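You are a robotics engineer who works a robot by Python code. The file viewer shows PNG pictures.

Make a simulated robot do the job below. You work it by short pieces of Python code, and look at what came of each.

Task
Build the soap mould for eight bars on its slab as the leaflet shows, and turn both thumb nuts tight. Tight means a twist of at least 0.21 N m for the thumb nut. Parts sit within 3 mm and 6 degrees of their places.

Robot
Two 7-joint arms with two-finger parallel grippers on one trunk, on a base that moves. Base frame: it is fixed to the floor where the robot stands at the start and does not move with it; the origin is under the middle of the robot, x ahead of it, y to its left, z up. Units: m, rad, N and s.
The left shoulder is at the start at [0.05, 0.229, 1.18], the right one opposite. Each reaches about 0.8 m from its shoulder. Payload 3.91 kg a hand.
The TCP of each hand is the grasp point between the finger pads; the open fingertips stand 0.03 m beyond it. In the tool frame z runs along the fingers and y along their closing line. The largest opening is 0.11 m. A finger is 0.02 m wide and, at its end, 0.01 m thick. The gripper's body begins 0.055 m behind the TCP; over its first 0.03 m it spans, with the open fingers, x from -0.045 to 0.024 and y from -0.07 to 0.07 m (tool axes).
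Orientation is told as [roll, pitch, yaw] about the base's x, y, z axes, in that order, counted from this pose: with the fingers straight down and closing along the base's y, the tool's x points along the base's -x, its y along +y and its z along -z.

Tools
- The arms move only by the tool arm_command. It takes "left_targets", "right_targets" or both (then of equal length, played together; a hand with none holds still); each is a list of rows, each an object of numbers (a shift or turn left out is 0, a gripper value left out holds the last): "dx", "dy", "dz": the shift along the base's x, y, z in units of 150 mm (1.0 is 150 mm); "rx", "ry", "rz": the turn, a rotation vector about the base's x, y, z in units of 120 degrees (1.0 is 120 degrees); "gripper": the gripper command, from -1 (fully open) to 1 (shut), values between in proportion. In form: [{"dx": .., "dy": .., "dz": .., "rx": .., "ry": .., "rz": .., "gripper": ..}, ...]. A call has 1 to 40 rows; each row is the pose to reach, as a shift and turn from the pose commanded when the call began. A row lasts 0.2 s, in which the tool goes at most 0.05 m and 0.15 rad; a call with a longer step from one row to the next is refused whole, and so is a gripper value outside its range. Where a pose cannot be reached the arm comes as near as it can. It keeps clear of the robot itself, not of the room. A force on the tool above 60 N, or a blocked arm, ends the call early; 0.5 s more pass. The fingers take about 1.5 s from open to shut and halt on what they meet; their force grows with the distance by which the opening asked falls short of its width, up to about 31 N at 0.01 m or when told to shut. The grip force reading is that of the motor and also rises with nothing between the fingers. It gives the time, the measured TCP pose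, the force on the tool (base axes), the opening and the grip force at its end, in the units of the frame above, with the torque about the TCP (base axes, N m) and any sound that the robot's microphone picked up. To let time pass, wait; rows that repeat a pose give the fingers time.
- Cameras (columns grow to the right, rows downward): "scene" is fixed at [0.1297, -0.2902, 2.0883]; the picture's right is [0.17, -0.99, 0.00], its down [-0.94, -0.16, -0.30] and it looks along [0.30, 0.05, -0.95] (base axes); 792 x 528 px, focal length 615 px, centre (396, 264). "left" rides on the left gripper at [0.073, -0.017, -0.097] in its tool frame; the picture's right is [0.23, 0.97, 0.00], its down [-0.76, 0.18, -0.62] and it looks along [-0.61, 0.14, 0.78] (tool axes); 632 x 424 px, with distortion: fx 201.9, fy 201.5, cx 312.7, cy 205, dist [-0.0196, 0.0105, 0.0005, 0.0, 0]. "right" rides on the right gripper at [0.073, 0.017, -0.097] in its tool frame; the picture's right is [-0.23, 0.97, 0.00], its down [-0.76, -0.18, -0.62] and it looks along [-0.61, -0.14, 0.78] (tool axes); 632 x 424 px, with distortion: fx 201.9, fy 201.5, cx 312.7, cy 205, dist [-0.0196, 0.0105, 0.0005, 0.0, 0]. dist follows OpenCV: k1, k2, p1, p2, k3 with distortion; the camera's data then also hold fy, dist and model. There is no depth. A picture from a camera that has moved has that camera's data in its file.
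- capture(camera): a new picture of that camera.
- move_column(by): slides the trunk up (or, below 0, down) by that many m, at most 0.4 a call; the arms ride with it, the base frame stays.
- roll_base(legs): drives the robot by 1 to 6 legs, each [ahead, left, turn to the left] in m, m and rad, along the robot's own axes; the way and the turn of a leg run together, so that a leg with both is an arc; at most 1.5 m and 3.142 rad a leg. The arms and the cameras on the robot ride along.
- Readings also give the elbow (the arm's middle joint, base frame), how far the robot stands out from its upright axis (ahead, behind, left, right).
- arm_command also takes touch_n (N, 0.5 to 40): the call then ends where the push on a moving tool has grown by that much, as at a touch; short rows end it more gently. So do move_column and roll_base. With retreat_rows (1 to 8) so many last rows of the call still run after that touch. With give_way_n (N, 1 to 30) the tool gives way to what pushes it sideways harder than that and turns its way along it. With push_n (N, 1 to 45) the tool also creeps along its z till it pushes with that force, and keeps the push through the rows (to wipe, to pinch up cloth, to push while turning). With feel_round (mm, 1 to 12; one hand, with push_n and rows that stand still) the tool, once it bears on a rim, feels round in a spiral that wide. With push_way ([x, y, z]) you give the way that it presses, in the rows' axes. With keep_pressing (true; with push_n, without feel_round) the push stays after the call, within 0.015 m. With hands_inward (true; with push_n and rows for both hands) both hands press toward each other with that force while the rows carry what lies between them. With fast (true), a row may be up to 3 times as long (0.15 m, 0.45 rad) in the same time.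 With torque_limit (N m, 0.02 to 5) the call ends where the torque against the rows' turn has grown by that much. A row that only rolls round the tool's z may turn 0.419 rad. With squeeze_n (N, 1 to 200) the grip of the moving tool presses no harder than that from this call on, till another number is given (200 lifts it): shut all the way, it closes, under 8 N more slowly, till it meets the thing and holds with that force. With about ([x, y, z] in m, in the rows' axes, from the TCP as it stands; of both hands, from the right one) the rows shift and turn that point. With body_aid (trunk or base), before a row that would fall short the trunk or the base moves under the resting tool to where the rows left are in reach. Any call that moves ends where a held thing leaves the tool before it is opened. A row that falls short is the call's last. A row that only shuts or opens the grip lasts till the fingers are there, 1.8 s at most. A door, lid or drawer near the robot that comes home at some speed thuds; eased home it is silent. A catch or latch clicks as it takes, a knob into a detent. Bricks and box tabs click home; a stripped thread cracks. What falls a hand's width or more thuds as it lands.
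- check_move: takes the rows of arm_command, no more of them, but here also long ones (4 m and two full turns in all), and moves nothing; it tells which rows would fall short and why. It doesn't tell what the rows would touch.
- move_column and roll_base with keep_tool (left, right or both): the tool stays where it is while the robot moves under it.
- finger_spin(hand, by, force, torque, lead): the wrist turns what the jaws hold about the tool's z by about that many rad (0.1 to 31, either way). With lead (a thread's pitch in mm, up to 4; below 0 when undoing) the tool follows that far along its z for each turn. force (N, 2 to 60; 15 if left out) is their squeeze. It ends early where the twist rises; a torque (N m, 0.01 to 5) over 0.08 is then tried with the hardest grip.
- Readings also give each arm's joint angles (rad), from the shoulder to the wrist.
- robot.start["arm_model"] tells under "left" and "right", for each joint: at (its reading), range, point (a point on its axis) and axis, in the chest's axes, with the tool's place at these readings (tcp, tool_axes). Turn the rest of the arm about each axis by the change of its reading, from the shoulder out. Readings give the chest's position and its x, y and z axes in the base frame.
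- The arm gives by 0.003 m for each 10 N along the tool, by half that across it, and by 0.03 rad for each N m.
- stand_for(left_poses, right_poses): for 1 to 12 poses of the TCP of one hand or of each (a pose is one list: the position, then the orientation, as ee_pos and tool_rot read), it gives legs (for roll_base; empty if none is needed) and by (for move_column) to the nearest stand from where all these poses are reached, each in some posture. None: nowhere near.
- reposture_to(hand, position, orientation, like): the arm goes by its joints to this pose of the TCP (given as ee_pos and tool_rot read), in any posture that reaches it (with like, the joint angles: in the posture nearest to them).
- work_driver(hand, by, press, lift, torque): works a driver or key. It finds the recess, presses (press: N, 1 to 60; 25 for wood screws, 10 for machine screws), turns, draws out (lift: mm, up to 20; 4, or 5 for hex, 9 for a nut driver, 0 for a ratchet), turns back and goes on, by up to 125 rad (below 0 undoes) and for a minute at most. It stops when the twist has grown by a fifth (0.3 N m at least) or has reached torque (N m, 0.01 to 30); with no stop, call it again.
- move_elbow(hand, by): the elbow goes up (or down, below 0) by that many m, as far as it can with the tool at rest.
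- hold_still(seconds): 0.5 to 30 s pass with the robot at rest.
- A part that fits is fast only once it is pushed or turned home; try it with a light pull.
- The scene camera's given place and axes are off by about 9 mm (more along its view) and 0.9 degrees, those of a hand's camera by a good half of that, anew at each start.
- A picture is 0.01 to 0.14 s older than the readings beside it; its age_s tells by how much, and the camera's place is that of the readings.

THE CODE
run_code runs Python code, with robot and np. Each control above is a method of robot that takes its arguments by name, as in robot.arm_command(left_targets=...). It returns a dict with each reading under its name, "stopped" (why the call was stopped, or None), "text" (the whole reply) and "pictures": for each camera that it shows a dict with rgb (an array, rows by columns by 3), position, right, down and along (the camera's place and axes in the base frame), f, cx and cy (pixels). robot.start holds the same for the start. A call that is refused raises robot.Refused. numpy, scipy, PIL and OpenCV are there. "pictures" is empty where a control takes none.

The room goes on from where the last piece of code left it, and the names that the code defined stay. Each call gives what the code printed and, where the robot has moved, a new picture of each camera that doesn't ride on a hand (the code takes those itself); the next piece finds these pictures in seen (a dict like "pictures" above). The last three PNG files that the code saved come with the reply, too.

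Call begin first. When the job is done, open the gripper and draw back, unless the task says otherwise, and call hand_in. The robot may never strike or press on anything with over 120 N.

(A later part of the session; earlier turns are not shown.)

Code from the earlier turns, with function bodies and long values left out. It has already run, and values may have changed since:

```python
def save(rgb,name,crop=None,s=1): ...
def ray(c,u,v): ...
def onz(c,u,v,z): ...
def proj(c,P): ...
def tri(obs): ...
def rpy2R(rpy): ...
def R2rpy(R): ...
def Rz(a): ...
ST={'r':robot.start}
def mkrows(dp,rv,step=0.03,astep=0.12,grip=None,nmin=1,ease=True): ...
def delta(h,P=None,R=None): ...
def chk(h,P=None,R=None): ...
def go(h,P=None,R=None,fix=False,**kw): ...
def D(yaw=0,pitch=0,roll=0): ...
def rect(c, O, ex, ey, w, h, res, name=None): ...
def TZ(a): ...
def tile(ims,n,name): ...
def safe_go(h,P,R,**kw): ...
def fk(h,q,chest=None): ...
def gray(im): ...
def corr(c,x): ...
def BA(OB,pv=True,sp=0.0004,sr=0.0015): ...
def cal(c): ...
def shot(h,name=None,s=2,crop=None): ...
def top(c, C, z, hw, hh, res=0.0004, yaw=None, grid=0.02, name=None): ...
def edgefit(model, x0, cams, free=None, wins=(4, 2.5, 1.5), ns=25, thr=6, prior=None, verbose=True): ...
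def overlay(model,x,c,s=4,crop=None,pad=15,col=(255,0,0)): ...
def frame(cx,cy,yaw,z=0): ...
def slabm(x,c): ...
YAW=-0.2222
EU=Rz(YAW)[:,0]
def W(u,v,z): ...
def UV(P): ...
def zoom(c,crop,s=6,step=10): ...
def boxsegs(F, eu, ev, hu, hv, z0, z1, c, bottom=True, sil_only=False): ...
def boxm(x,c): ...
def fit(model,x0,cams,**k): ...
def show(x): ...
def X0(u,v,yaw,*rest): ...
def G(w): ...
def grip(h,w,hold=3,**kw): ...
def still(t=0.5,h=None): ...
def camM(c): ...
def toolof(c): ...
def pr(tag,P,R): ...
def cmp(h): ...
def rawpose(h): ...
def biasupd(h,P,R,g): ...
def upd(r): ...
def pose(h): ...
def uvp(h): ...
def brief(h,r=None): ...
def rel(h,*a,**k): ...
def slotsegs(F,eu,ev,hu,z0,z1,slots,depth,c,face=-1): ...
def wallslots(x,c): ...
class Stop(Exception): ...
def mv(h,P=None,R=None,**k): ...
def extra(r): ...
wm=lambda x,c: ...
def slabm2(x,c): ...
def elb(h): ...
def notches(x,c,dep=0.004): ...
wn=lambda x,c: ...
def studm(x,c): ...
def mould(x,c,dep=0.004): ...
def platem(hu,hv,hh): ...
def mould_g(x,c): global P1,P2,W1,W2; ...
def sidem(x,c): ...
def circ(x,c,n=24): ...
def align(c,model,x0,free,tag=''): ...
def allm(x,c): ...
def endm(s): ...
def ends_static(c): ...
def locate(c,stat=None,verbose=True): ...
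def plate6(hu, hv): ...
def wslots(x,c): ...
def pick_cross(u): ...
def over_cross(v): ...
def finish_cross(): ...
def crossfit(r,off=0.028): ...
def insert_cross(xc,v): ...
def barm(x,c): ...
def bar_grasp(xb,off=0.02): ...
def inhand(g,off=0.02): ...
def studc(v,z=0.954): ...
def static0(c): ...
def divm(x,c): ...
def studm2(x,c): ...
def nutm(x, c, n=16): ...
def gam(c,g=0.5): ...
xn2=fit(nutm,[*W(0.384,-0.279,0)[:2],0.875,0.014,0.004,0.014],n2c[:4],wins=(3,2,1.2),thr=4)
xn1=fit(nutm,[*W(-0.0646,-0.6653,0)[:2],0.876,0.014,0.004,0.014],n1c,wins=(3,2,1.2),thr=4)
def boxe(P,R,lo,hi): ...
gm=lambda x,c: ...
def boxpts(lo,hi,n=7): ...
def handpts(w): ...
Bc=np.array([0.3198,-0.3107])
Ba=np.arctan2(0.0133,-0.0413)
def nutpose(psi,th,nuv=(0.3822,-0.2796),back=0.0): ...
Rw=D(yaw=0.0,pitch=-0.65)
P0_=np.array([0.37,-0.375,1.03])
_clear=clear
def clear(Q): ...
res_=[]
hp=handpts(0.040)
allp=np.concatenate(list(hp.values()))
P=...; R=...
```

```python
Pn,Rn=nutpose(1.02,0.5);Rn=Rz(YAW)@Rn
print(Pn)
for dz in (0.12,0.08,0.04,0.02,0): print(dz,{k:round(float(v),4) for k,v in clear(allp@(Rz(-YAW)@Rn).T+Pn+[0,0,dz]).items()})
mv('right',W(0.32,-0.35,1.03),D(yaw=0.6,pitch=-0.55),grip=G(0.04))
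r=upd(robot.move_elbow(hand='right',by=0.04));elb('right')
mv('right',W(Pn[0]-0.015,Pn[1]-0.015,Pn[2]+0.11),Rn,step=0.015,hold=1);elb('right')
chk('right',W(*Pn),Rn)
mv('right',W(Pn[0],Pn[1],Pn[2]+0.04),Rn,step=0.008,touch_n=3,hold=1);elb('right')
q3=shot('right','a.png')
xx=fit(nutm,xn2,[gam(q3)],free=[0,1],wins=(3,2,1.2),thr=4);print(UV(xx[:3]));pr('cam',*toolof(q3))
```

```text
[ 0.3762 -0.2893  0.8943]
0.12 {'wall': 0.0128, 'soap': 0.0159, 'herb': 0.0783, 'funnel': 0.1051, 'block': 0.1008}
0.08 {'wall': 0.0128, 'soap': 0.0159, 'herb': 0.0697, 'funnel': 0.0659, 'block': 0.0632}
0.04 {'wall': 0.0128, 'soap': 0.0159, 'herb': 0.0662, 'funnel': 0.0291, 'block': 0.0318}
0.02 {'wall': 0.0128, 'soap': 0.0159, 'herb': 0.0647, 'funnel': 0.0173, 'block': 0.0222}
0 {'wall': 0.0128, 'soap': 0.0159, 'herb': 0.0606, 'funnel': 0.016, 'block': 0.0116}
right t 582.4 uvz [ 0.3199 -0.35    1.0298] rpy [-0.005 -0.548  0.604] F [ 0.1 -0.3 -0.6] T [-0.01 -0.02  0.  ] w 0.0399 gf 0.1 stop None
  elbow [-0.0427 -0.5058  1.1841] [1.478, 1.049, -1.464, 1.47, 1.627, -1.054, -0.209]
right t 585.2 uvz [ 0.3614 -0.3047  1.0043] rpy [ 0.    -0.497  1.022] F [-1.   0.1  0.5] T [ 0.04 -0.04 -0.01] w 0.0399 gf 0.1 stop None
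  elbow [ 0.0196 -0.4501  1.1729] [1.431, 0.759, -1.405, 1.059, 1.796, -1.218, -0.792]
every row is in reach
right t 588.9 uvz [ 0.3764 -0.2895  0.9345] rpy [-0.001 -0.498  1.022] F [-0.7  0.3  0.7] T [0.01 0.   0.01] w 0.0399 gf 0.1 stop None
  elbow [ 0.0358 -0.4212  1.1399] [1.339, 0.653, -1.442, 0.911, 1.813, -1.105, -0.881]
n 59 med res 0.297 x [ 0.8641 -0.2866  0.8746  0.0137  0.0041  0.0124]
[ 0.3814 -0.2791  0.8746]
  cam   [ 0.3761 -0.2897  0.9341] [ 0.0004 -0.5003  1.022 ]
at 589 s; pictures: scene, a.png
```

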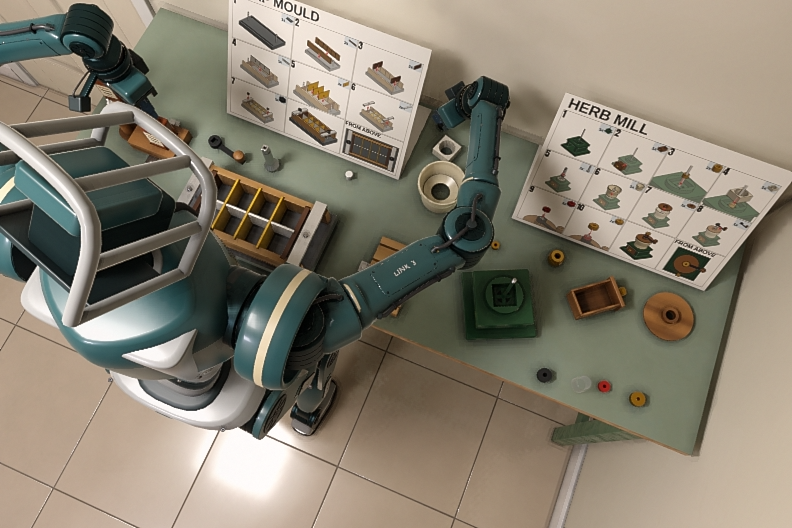

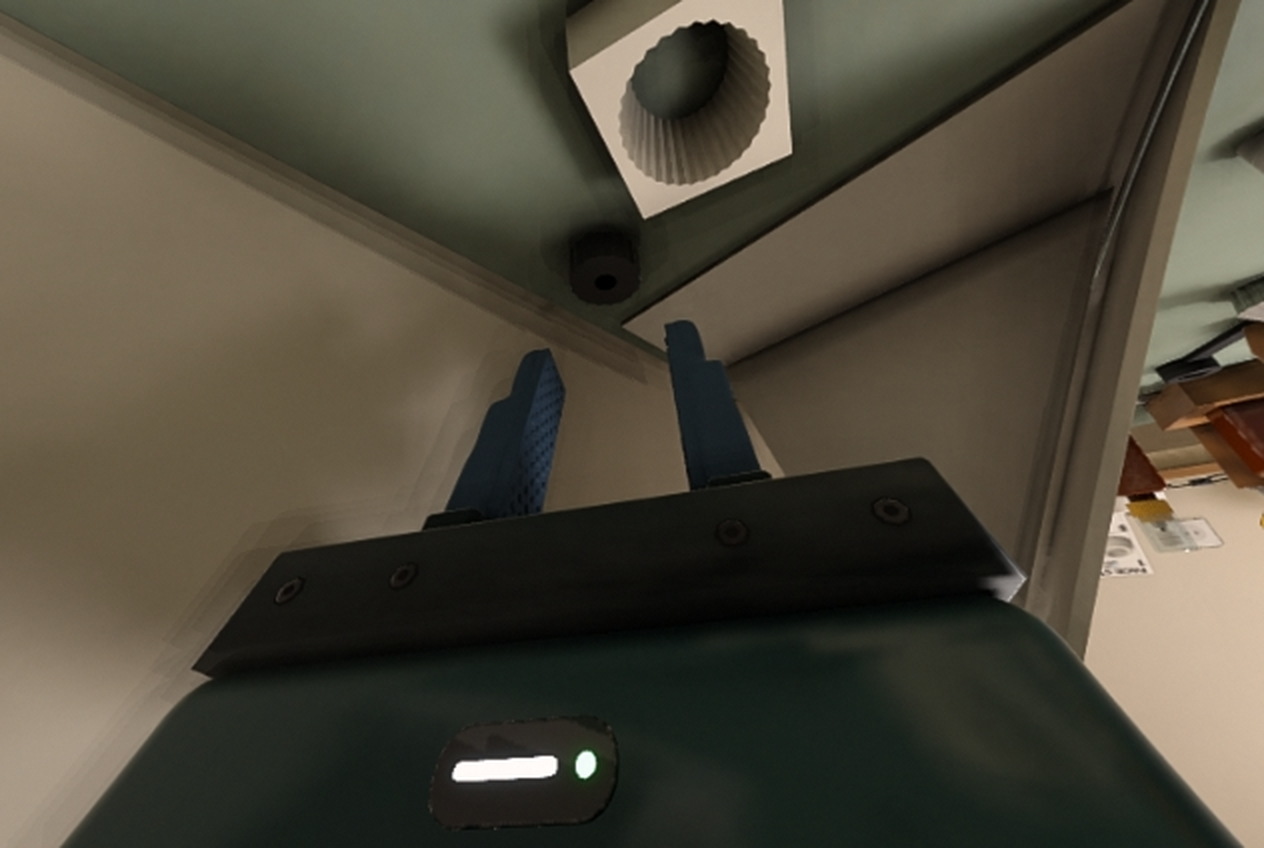

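```python
mv('right',W(Pn[0]-0.0004,Pn[1]+0.0004,Pn[2]),Rn,step=0.004,touch_n=2.5,hold=1);elb('right')
q4=shot('right')
grip('right',0.0)
PG=pose('right');q5=shot('right')
assert 0.025<ST['r']['right_width']<0.03
rel('right',(0,0,0.008),step=0.003,hold=2)
q6=shot('right','a.png')
tile([zoom(gam(c,0.6),(240,110,370,240),4) for c in (q4,q5,q6)],3,'t.png')
```

```text
right t 591.9 uvz [ 0.3752 -0.2886  0.8941] rpy [-0.001 -0.498  1.022] F [0.2 0.7 0.4] T [ 0.03 -0.    0.03] w 0.0399 gf 0.1 stop None
  elbow [ 0.0371 -0.4137  1.1221] [1.264, 0.616, -1.424, 0.845, 1.808, -1.054, -0.939]
right t 593.1 uvz [ 0.3753 -0.2873  0.8941] rpy [-0.    -0.499  1.024] F [ 0.1 -0.   0.1] T [0.02 0.01 0.  ] w 0.0265 gf 30.6 stop None
right t 594.6 uvz [ 0.3757 -0.2886  0.9026] rpy [-0.002 -0.499  1.022] F [ 0.2 -0.3 -0.1] T [-0.02 -0.01  0.01] w 0.0265 gf 30.7 stop None
at 595 s; pictures: scene, a.png, t.png
```

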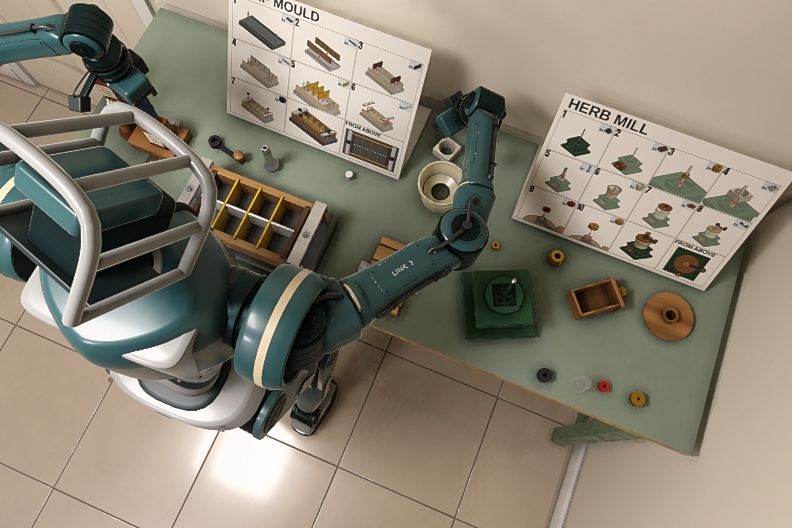

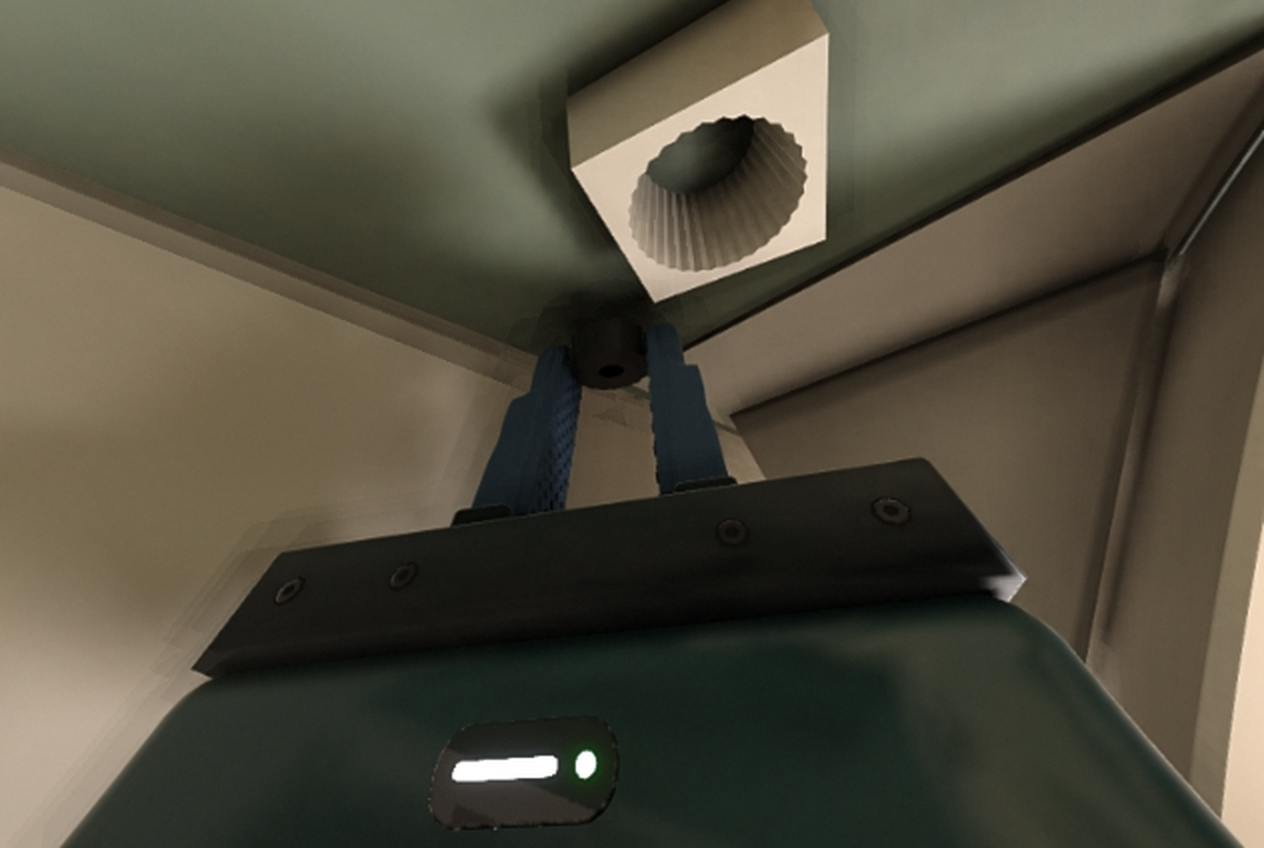

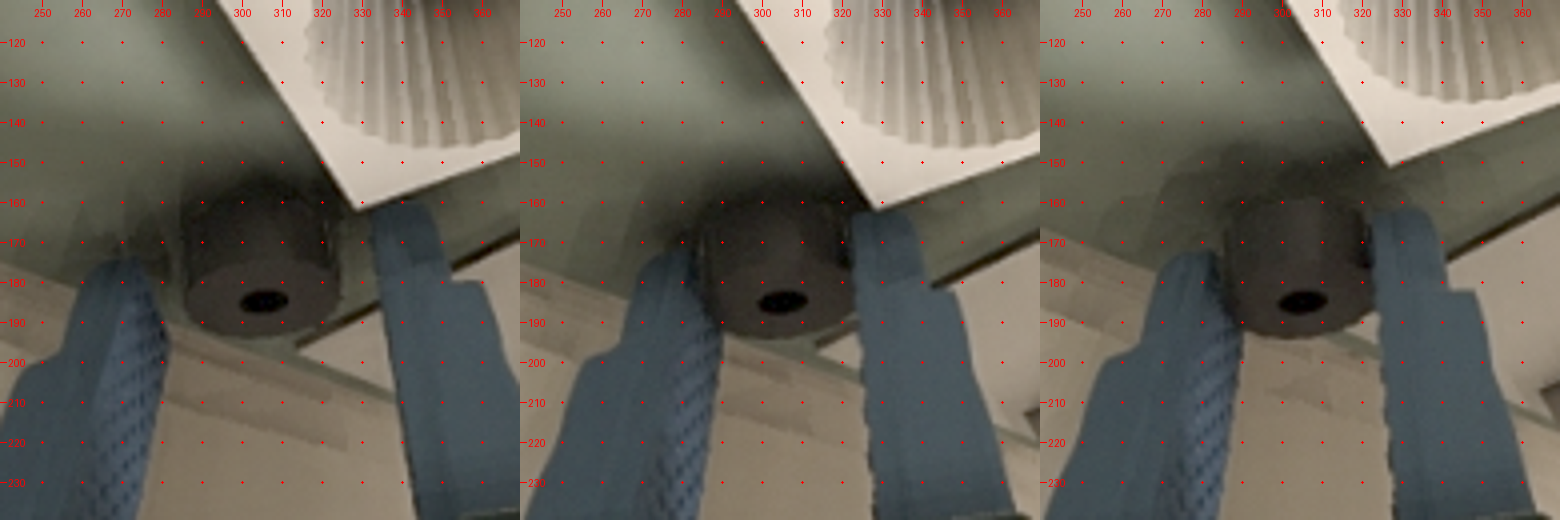

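```python
Ps,_=nutpose(1.02,0.5,nuv=(0.125,-0.215))
path=[np.array([Pn[0],Pn[1],0.903]),np.array([Pn[0]-0.005,Pn[1]-0.008,0.97]),np.array([0.33,-0.32,1.0]),np.array([0.19,-0.28,1.0]),np.array([Ps[0],Ps[1],0.98]),Ps]
hp2=np.concatenate(list(handpts(0.027).values()))
for a,b in zip(path[:-1],path[1:]):
    cs=[clear(hp2@(Rz(-YAW)@Rn).T+a+(b-a)*t) for t in np.linspace(0,1,8)];print({k:round(float(min(c[k] for c in cs)),3) for k in cs[0]})
for P_ in path[1:-1]:
    mv('right',W(*P_),Rn,step=0.012);elb('right')
mv('right',W(Ps[0],Ps[1],Ps[2]+0.008),Rn,step=0.01,touch_n=3);elb('right')
r=rel('right',(0,0,-0.014),step=0.001,touch_n=2,ease=False)
q7=shot('right','a.png')
```

```text
{'wall': 0.013, 'soap': 0.019, 'herb': 0.062, 'funnel': 0.016, 'block': 0.016}
{'wall': 0.018, 'soap': 0.027, 'herb': 0.063, 'funnel': 0.062, 'block': 0.056}
{'wall': 0.059, 'soap': 0.038, 'herb': 0.07, 'funnel': 0.04, 'block': 0.083}
{'wall': 0.199, 'soap': 0.064, 'herb': 0.17, 'funnel': 0.038, 'block': 0.12}
{'wall': 0.27, 'soap': 0.062, 'herb': 0.221, 'funnel': 0.034, 'block': 0.158}
right t 596.6 uvz [ 0.3704 -0.2956  0.9686] rpy [ 0.008 -0.503  1.016] F [ 0.5 -0.5 -0.5] T [ 0.04  0.02 -0.02] w 0.0265 gf 30.8 stop None
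  elbow [ 0.0307 -0.4364  1.154 ] [1.37, 0.7, -1.401, 0.974, 1.796, -1.168, -0.841]
right t 598.3 uvz [ 0.3315 -0.3206  1.001 ] rpy [-0.003 -0.502  1.02 ] F [-0.5 -0.3  0.6] T [-0.06 -0.01  0.02] w 0.0265 gf 30.8 stop None
  elbow [-0.0056 -0.4769  1.1718] [1.438, 0.892, -1.447, 1.229, 1.82, -1.18, -0.756]
right t 601.6 uvz [ 0.1888 -0.2813  1.    ] rpy [-0.003 -0.501  1.019] F [-0.9 -1.  -0.1] T [ 0.01 -0.02  0.04] w 0.0265 gf 30.8 stop None
  elbow [-0.1043 -0.5366  1.1812] [1.415, 1.253, -1.491, 1.957, 1.67, -1.052, -0.365]
right t 604.1 uvz [ 0.1196 -0.2244  0.9805] rpy [-0.002 -0.502  1.018] F [ 0.6  0.6 -0.2] T [-0.    0.02 -0.03] w 0.0265 gf 31.1 stop None
  elbow [-0.1086 -0.541   1.1747] [1.353, 1.279, -1.52, 2.262, 1.438, -0.988, -0.037]
right t 607.6 uvz [ 0.1196 -0.2248  0.9018] rpy [ 0.    -0.5    1.025] F [-0.   0.2 -0.5] T [-0.    0.02 -0.01] w 0.0265 gf 31.2 stop None
  elbow [-0.0998 -0.534   1.1524] [1.201, 1.222, -1.634, 2.171, 1.244, -0.81, -0.037]
right t 610.1 uvz [ 0.1188 -0.2244  0.8947] rpy [ 0.002 -0.498  1.025] F [0.1 0.  0.8] T [ 0.02 -0.01  0.01] w 0.0265 gf 31.4 stop stopped in row 10 (right hand): the force on the tool changed by as much as was asked; the commanded pose now lies on the row's line, as far along as the tool got
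at 610 s; pictures: scene, a.png
```

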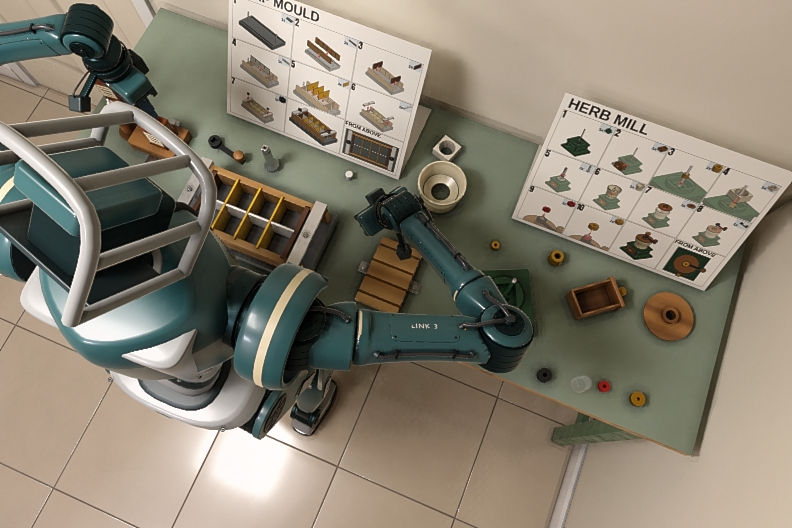

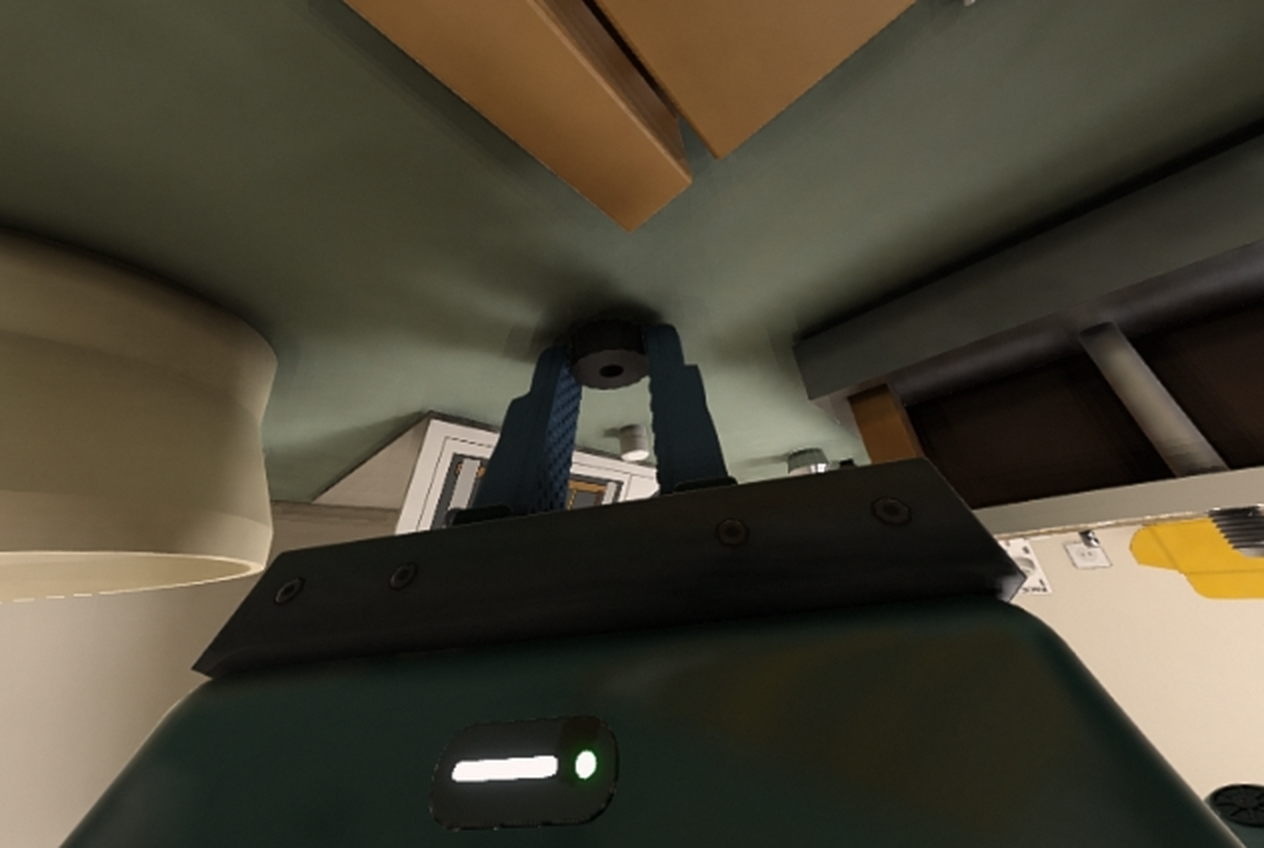

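```python
print(brief('right'))
print(ST['r'].keys())
```

```text
right t 610.1 uvz [ 0.1188 -0.2244  0.8947] rpy [ 0.002 -0.498  1.025] F [0.1 0.  0.8] T [ 0.02 -0.01  0.01] w 0.0265 gf 31.4 stop stopped in row 10 (right hand): the force on the tool changed by as much as was asked; the commanded pose now lies on the row's line, as far along as the tool got
None
dict_keys(['stopped', 'text', 'clock', 'left_ee_pos', 'left_tool_rot', 'left_wrist_force', 'left_torque', 'left_width', 'left_gripper_force', 'left_joint angles', 'left_elbow', 'right_ee_pos', 'right_tool_rot', 'right_wrist_force', 'right_torque', 'right_width', 'right_gripper_force', 'right_joint angles', 'right_elbow', "right joints allow a turn about the tool's z of", 'trunk travel left (down, up)', 'robot x, y, heading', 'stands out', 'chest position', 'chest axes', 'stopped in row 10 (right hand)', 'pictures'])
at 610 s; pictures: none, as the robot has not moved
```

```python
grip('right',0.045)
rel('right',[0,0,0.07],[0,0,0])
P,R=pose('right');elb('right')
chk('right',W(0.115,-0.215,0.985),D(1.02))
chk('right',W(0.115,-0.215,0.985),D(0.5))
c=shot('right','a.png')
```

```text
right t 611.1 uvz [ 0.1189 -0.2244  0.8947] rpy [ 0.002 -0.498  1.024] F [-0.  -0.3  0.1] T [-0.   -0.03  0.01] w 0.0449 gf 0.2 stop None
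right t 612.5 uvz [ 0.1189 -0.2245  0.9649] rpy [ 0.002 -0.499  1.024] F [ 0.5 -0.9  0.5] T [-0.01  0.03  0.  ] w 0.0449 gf 0.1 stop None
  elbow [-0.1079 -0.5401  1.1707] [1.306, 1.271, -1.531, 2.248, 1.4, -0.956, -0.047]
every row is in reach
every row is in reach
at 612 s; pictures: scene, a.png
```

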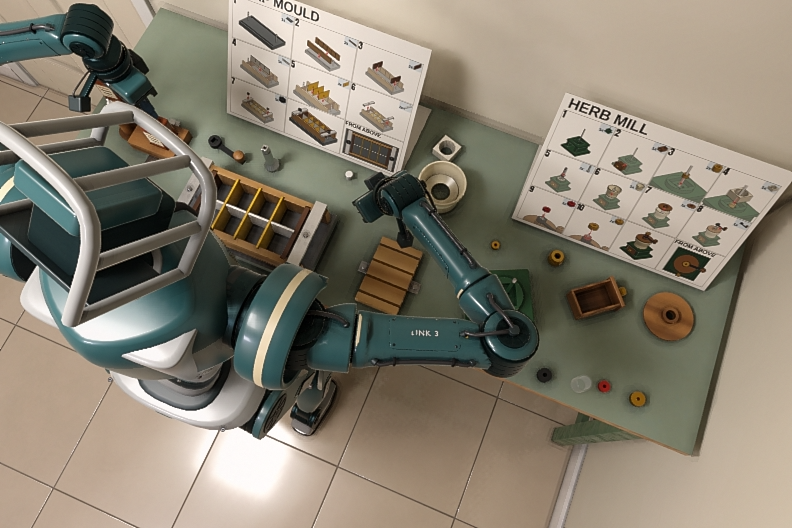

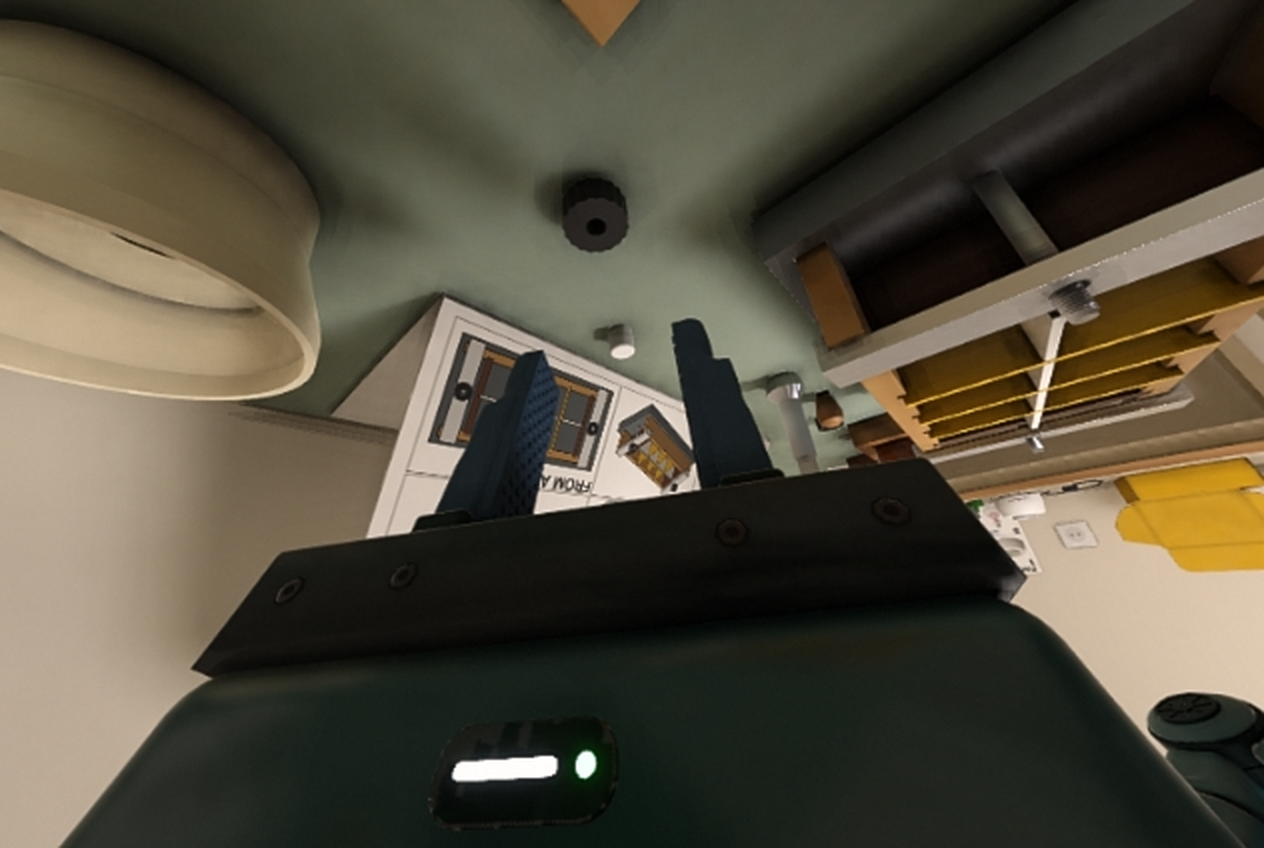

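```python
mv('right',W(0.125,-0.215,0.975),D(0.5));elb('right')
c1=shot('right')
mv('right',W(0.125,-0.215,0.935),D(0.5));elb('right')
c2=shot('right')
P=W(0.125,-0.215,0.8746)
x0=np.array([P[0],P[1],0.8746,0.0137,0.0041,0.0124])
print(xn1,xn2)
tile([overlay(nutm,x0,gam(c),500,pad=25) for c in (c,c1,c2)],3,'a.png')
```

```text
right t 614.7 uvz [ 0.1243 -0.2159  0.9744] rpy [0.004 0.001 0.505] F [-0.1 -0.   0.5] T [-0.02  0.03  0.01] w 0.0449 gf 0.1 stop None
  elbow [-0.0108 -0.4853  1.1768] [1.473, 0.916, -1.571, 2.079, 1.485, -1.531, 0.66]
right t 615.6 uvz [ 0.1254 -0.2138  0.9348] rpy [-0.005  0.002  0.495] F [ 0.1 -0.3 -0.5] T [ 0.   -0.01  0.  ] w 0.0449 gf 0.1 stop None
  elbow [-0.008  -0.4806  1.1611] [1.396, 0.895, -1.613, 2.053, 1.388, -1.47, 0.675]
[ 0.3447 -0.564   0.8746  0.0138  0.0043  0.0121] [ 0.8648 -0.2873  0.8746  0.0137  0.0041  0.0124]
at 616 s; pictures: scene, a.png
```

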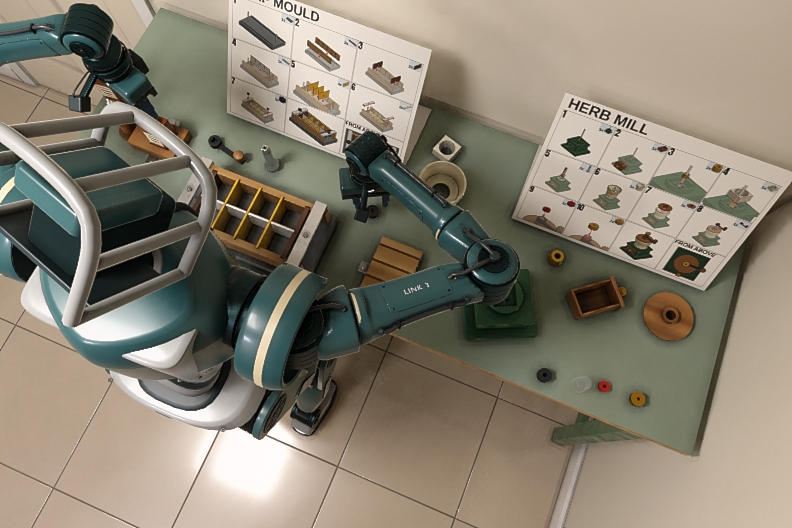

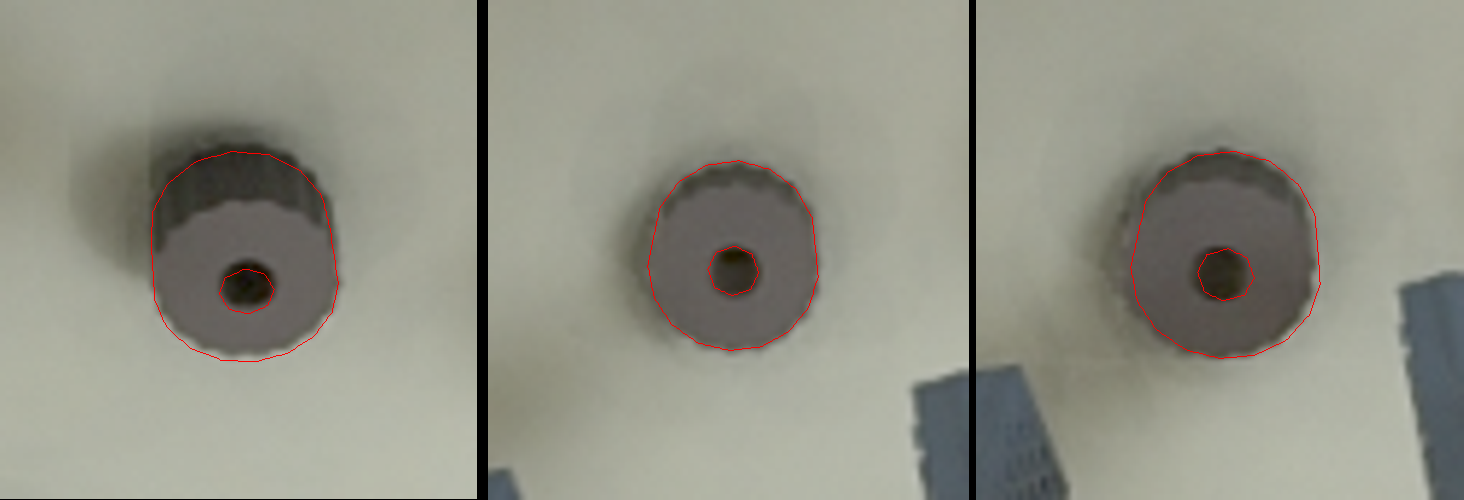

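```python
for cc in (c1,c2):
    x=fit(nutm,x0,[gam(cc)],free=[0,1],wins=(3,2,1.2),thr=4);print(UV(x[:3]))
mv('right',W(*UV(x[:3])[:2],0.912),D(0.5));elb('right')
c3=shot('right')
x=fit(nutm,x,[gam(c3)],free=[0,1],wins=(3,2,1.2),thr=4);print(UV(x[:3]))
xf=fit(nutm,x,[gam(c3),gam(c2),gam(c1)],wins=(2,1.2),thr=4);print(UV(xf[:3]))
tile([overlay(nutm,x,gam(c3),600,pad=50)],1,'a.png')
```

```text
n 49 med res 0.158 x [ 0.6284 -0.1672  0.8746  0.0137  0.0041  0.0124]
[ 0.1251 -0.2146  0.8746]
n 55 med res 0.254 x [ 0.6281 -0.1684  0.8746  0.0137  0.0041  0.0124]
[ 0.1251 -0.2158  0.8746]
right t 616.3 uvz [ 0.1246 -0.2161  0.9125] rpy [0.003 0.001 0.504] F [-0.1 -0.4  1. ] T [0.02 0.02 0.02] w 0.0449 gf 0.0 stop None
  elbow [-0.0093 -0.4809  1.1519] [1.349, 0.897, -1.632, 2.033, 1.344, -1.424, 0.653]
n 66 med res 0.389 x [ 0.6289 -0.1679  0.8746  0.0137  0.0041  0.0124]
[ 0.1258 -0.2151  0.8746]
n 174 med res 0.318 x [ 0.6266 -0.168   0.8784  0.0137  0.0043  0.0113]
[ 0.1236 -0.2158  0.8784]
at 616 s; pictures: scene, a.png
```

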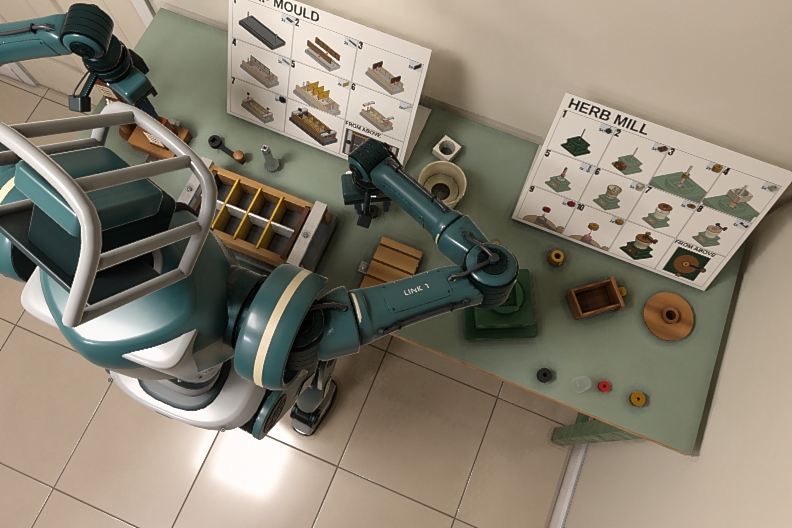

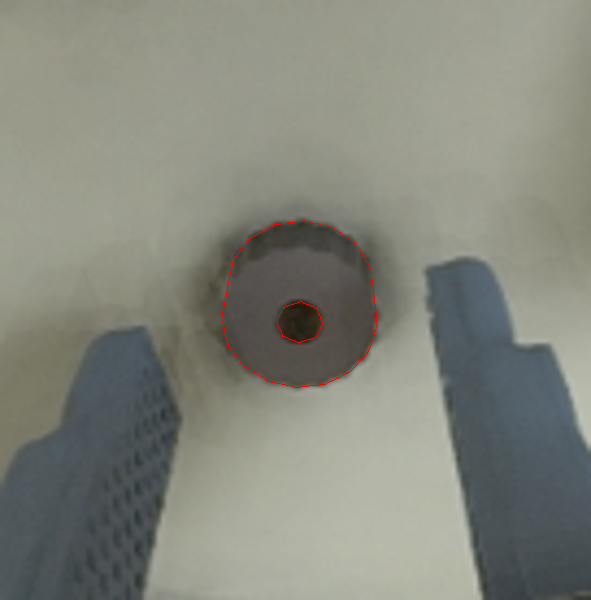

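```python
chk('right',W(0.125,-0.2153,0.925),D(-0.6))
mv('right',W(0.125,-0.2153,0.925),D(-0.6));elb('right')
c4=shot('right')
x4=fit(nutm,x,[gam(c4)],free=[0,1],wins=(4,2,1.2),thr=4);print(UV(x4[:3]))
xf=fit(nutm,x,[gam(c3),gam(c2),gam(c4)],wins=(3,2,1.2),thr=4);print(UV(xf[:3]))
tile([overlay(nutm,xf,gam(cc),500,pad=30) for cc in (c2,c3,c4)],3,'a.png')
```

```text
every row is in reach
right t 619.1 uvz [ 0.1254 -0.2156  0.925 ] rpy [ 0.002 -0.    -0.605] F [-0.3 -0.3 -0.5] T [ 0.05 -0.03 -0.01] w 0.0449 gf 0.2 stop None
  elbow [-0.0148 -0.4794  1.1456] [1.309, 0.901, -1.545, 2.044, 1.344, -1.485, 1.756]
n 65 med res 0.416 x [ 0.6262 -0.1687  0.8746  0.0137  0.0041  0.0124]
[ 0.1234 -0.2166  0.8746]
n 167 med res 0.357 x [ 0.6264 -0.1681  0.8785  0.0138  0.0042  0.011 ]
[ 0.1234 -0.2159  0.8785]
at 619 s; pictures: scene, a.png
```

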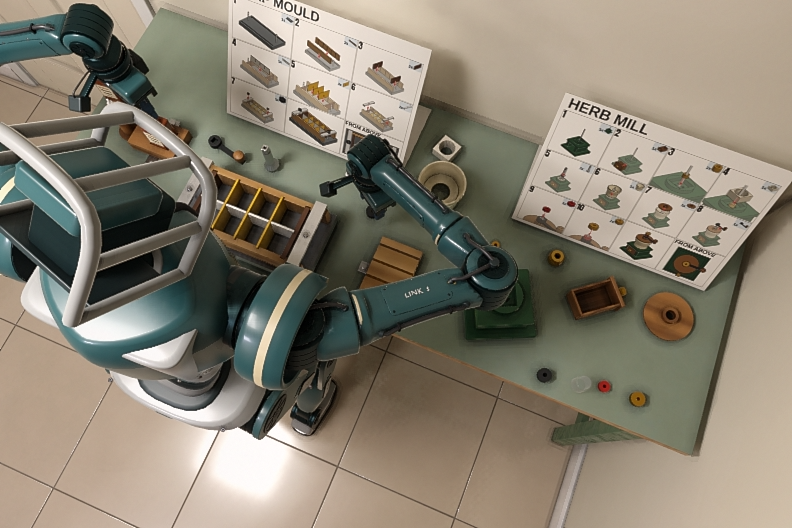

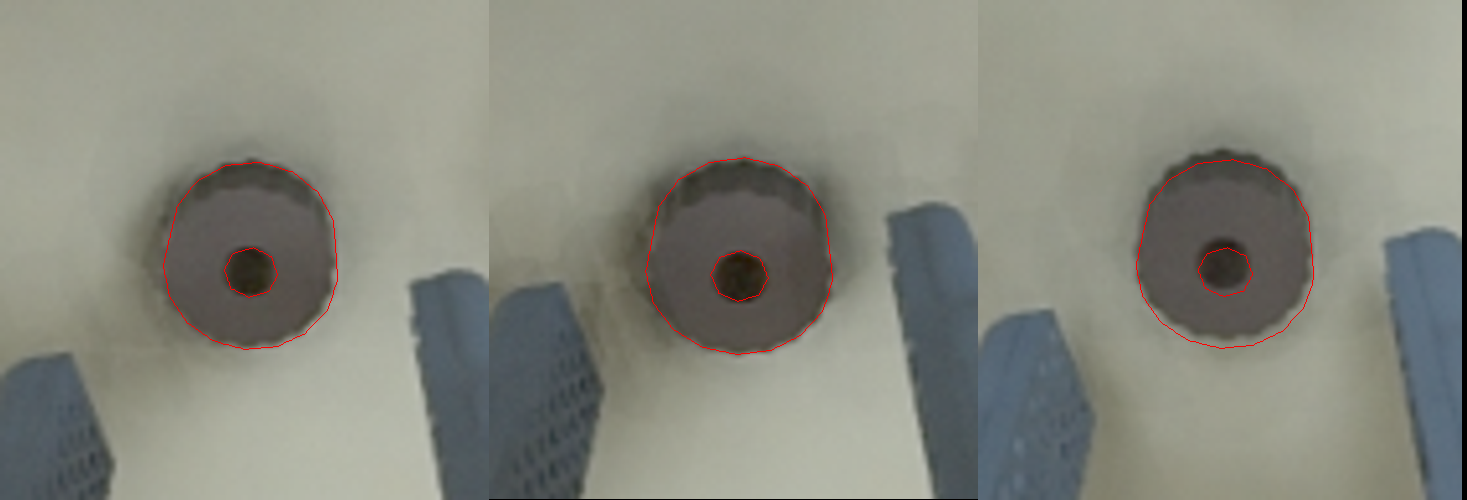

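```python
def holepx(c,P,rad=0.0075):
    uv=proj(c,P)[0];d=np.linalg.norm(P-c['position']);rp=rad/d*c['f']
    g=c['rgb'].astype(float).mean(-1);H_,W_=g.shape;yy,xx=np.mgrid[:H_,:W_]
    for it in range(4):
        m=(xx-uv[0])**2+(yy-uv[1])**2<rp**2
        hi=np.percentile(g[m],75);lo=np.percentile(g[m],5)
        w=np.clip((hi-g)/(hi-lo)*2-0.5,0,1)*m
        uv=np.array([(w*xx).sum(),(w*yy).sum()])/w.sum()
    return uv
Pn=W(0.1245,-0.2155,0.875)
obs=[(cc,*holepx(cc,Pn)) for cc in (c1,c2,c3,c4)]
for o in obs: print(o[1:],UV(onz(*o,0.8746)),UV(onz(*o,0.873)))
Pn,res=tri(obs);print(UV(Pn),res)
```

```text
(np.float64(307.15372464775385), np.float64(142.96729218002992)) [ 0.125  -0.2146  0.8746] [ 0.1256 -0.2145  0.873 ]
(np.float64(304.8877867327961), np.float64(159.10167389956607)) [ 0.1251 -0.2159  0.8746] [ 0.1258 -0.2158  0.873 ]
(np.float64(306.4162013729977), np.float64(173.59716247139593)) [ 0.1257 -0.2152  0.8746] [ 0.1266 -0.215   0.873 ]
(np.float64(304.11926245586506), np.float64(165.56178893683798)) [ 0.1233 -0.2165  0.8746] [ 0.1238 -0.2172  0.873 ]
[ 0.1232 -0.2155  0.8782] [0.0007 0.0007 0.0005 0.001 ]
at 619 s; pictures: none, as the robot has not moved
```

```python
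grip('right',0.04)
mv('right',W(0.1245,-0.2157,0.8935),D(-0.6),step=0.012,touch_n=4)
ca=shot('right')
grip('right',0.0,squeeze_n=8);cb=shot('right')
grip('right',0.038)
rel('right',[0,0,0],[0,0,np.pi/2],astep=0.2 if False else 0.14)
cc_=shot('right')
tile([zoom(gam(k),(240,130,390,260),3) for k in (ca,cb,cc_)],3,'a.png')
```

```text
right t 619.8 uvz [ 0.1254 -0.2156  0.925 ] rpy [ 0.002 -0.    -0.605] F [ 0.1 -0.2 -0.1] T [-0.04 -0.04  0.01] w 0.0399 gf 0.0 stop None
right t 621.6 uvz [ 0.1253 -0.216   0.8926] rpy [ 0.002 -0.002 -0.596] F [0.6 0.2 0. ] T [-0.02  0.03 -0.03] w 0.0399 gf 0.0 stop None
right t 623.4 uvz [ 0.1248 -0.2162  0.8921] rpy [ 0.    -0.001 -0.595] F [0.3 0.  0.1] T [-0.01 -0.03  0.03] w 0.0274 gf 7.6 stop None
right t 624.4 uvz [ 0.1248 -0.2162  0.8921] rpy [ 0.    -0.001 -0.595] F [-0.3  0.1  0.2] T [-0.01 -0.02  0.  ] w 0.0384 gf 0.2 stop None
right t 627.5 uvz [ 0.1251 -0.2151  0.8938] rpy [-0.006 -0.002  0.972] F [ 0.1 -0.6  0.7] T [-0.02  0.02  0.03] w 0.0384 gf 0.0 stop None
at 627 s; pictures: scene, a.png
```

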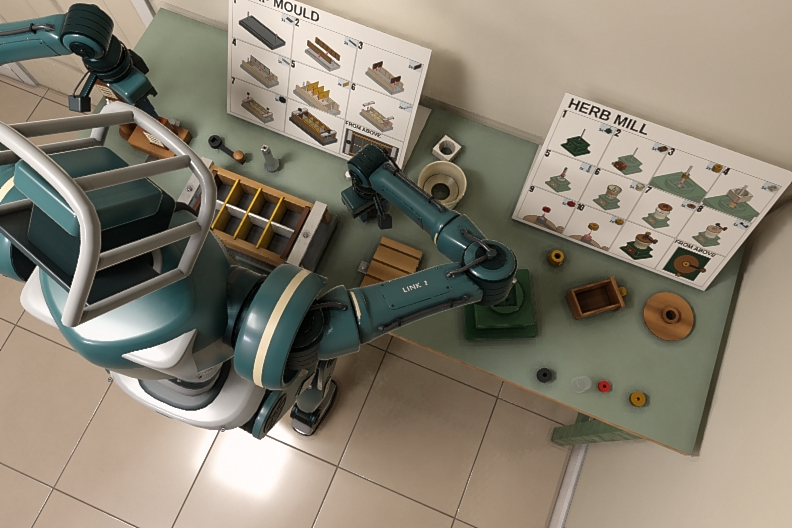

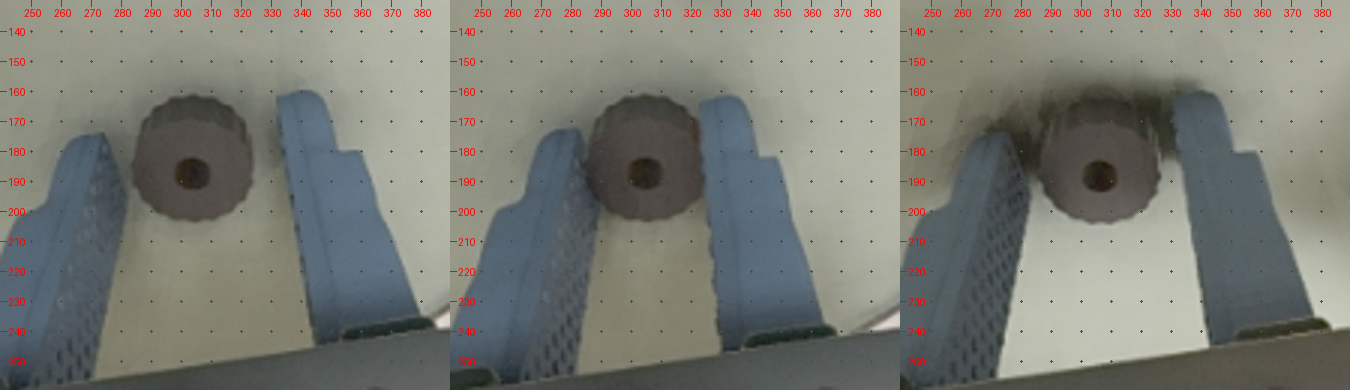

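```python
grip('right',0.0,squeeze_n=200)
cg=shot('right');Pg,Rg=pose('right');print('grip z',Pg[2])
rel('right',[0,0,0.12],[0,0,0])
cl=shot('right')
for k in (cg,cl):
    P,R=k['tcp'],k['R'];o=holepx(k,P+R@np.array([0,0,Pg[2]-0.875]));print(o)
    o_,d_=ray(k,*o);o_=R.T@(o_-P);d_=R.T@d_
    for zt in (0.8735,0.875,0.877):
        zz=Pg[2]-zt;print(zt,np.round((o_+d_*(zz-o_[2])/d_[2])*1000,2))
r=upd(robot.roll_base(legs=[[-0.06,0.0,0]]));extra(r);brief('right');print(r['robot x, y, heading'])
tile([zoom(gam(k),(240,130,390,260),4) for k in (cg,cl)],2,'a.png')
```

```text
right t 628.4 uvz [ 0.1256 -0.2148  0.8942] rpy [-0.007 -0.003  0.974] F [-0.2 -0.   0. ] T [-0.    0.02  0.01] w 0.0267 gf 31.1 stop None
grip z 0.8942059465109785
right t 630.3 uvz [ 0.1236 -0.2152  1.0136] rpy [-0.007 -0.002  0.974] F [ 0.9  0.7 -0.4] T [0.   0.   0.04] w 0.0267 gf 31.3 stop None
[303.6876 188.3274]
0.8735 [-1.56 -1.77 20.71]
0.875 [-0.62 -1.48 19.21]
0.877 [ 0.64 -1.09 17.21]
[303.6577 188.2837]
0.8735 [-1.24 -1.69 20.71]
0.875 [-0.3  -1.4  19.21]
0.877 [ 0.96 -1.01 17.21]
right t 631.6 uvz [ 0.0665 -0.2149  1.0137] rpy [-0.007 -0.002  0.975] F [ 0.1 -0.3  0.2] T [ 0.01 -0.05 -0.01] w 0.0267 gf 30.7 stop None
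[0.2331, 0.1201, -0.223]
at 632 s; pictures: scene, a.png
```

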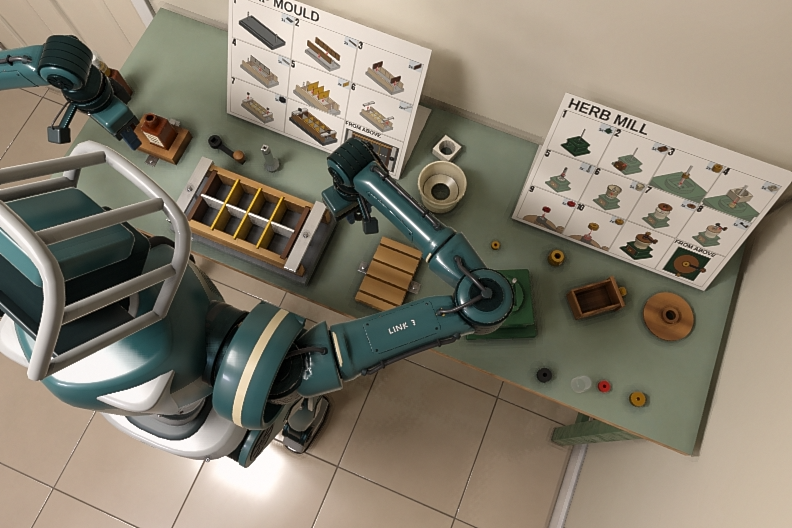

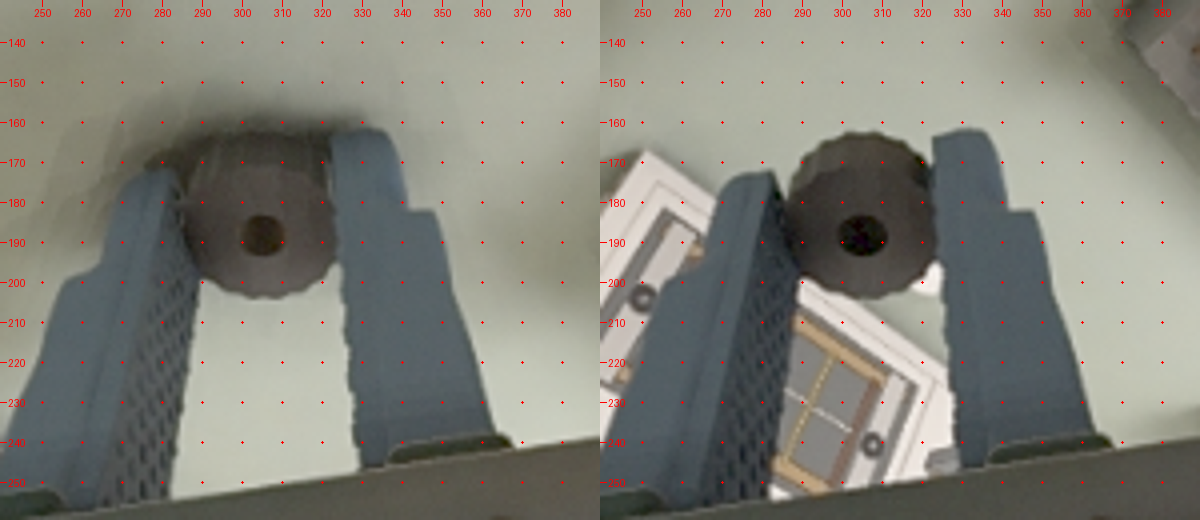

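```python
chk('right',W(0.0005,-0.1282,1.02),D(0.6))
mv('right',W(0.0005,-0.1282,1.02),D(0.6));elb('right')
c=shot('right','a.png');l=locate(c);pr('tool',*toolof(l))
def studm(x,c,n=8):
    P=np.array(x[:3]);d=c['position']-P;d[2]=0;d/=np.linalg.norm(d);nn=np.array([-d[1],d[0],0]);S=[]
    a=np.linspace(0,2*np.pi,13);Q=[P+x[3]*(d*np.cos(t)+nn*np.sin(t)) for t in a];S+=[(Q[i],Q[i+1]) for i in range(12)]
    S+=[(P+s*nn*x[3],P+s*nn*x[3]-[0,0,0.011]) for s in (1,-1)]
    return S
xs=np.r_[W(0.0005,-0.1282,0.954),0.004]
tile([overlay(studm,xs,k,500,pad=30) for k in (c,l)],2,'b.png')
print({k:v for k,v in ST['r'].items() if 'allow' in k})
```

```text
every row is in reach
right t 633.2 uvz [ 0.0001 -0.1293  1.0193] rpy [ 0.002 -0.001  0.599] F [-0.3 -0.1 -0.2] T [ 0.01 -0.01  0.01] w 0.0267 gf 31.1 stop None
  elbow [-0.0211 -0.4311  1.205 ] [1.564, 0.681, -1.538, 2.251, 1.585, -1.593, 0.972]
  locate right [-2.54  1.42  0.72] [-4.8 -2.3 -1.4]
  tool  [-0.0004 -0.1299  1.0174] [ 0.006  -0.004   0.6003]
{"right joints allow a turn about the tool's z of": [1.92, -3.84]}
at 633 s; pictures: scene, a.png, b.png
```

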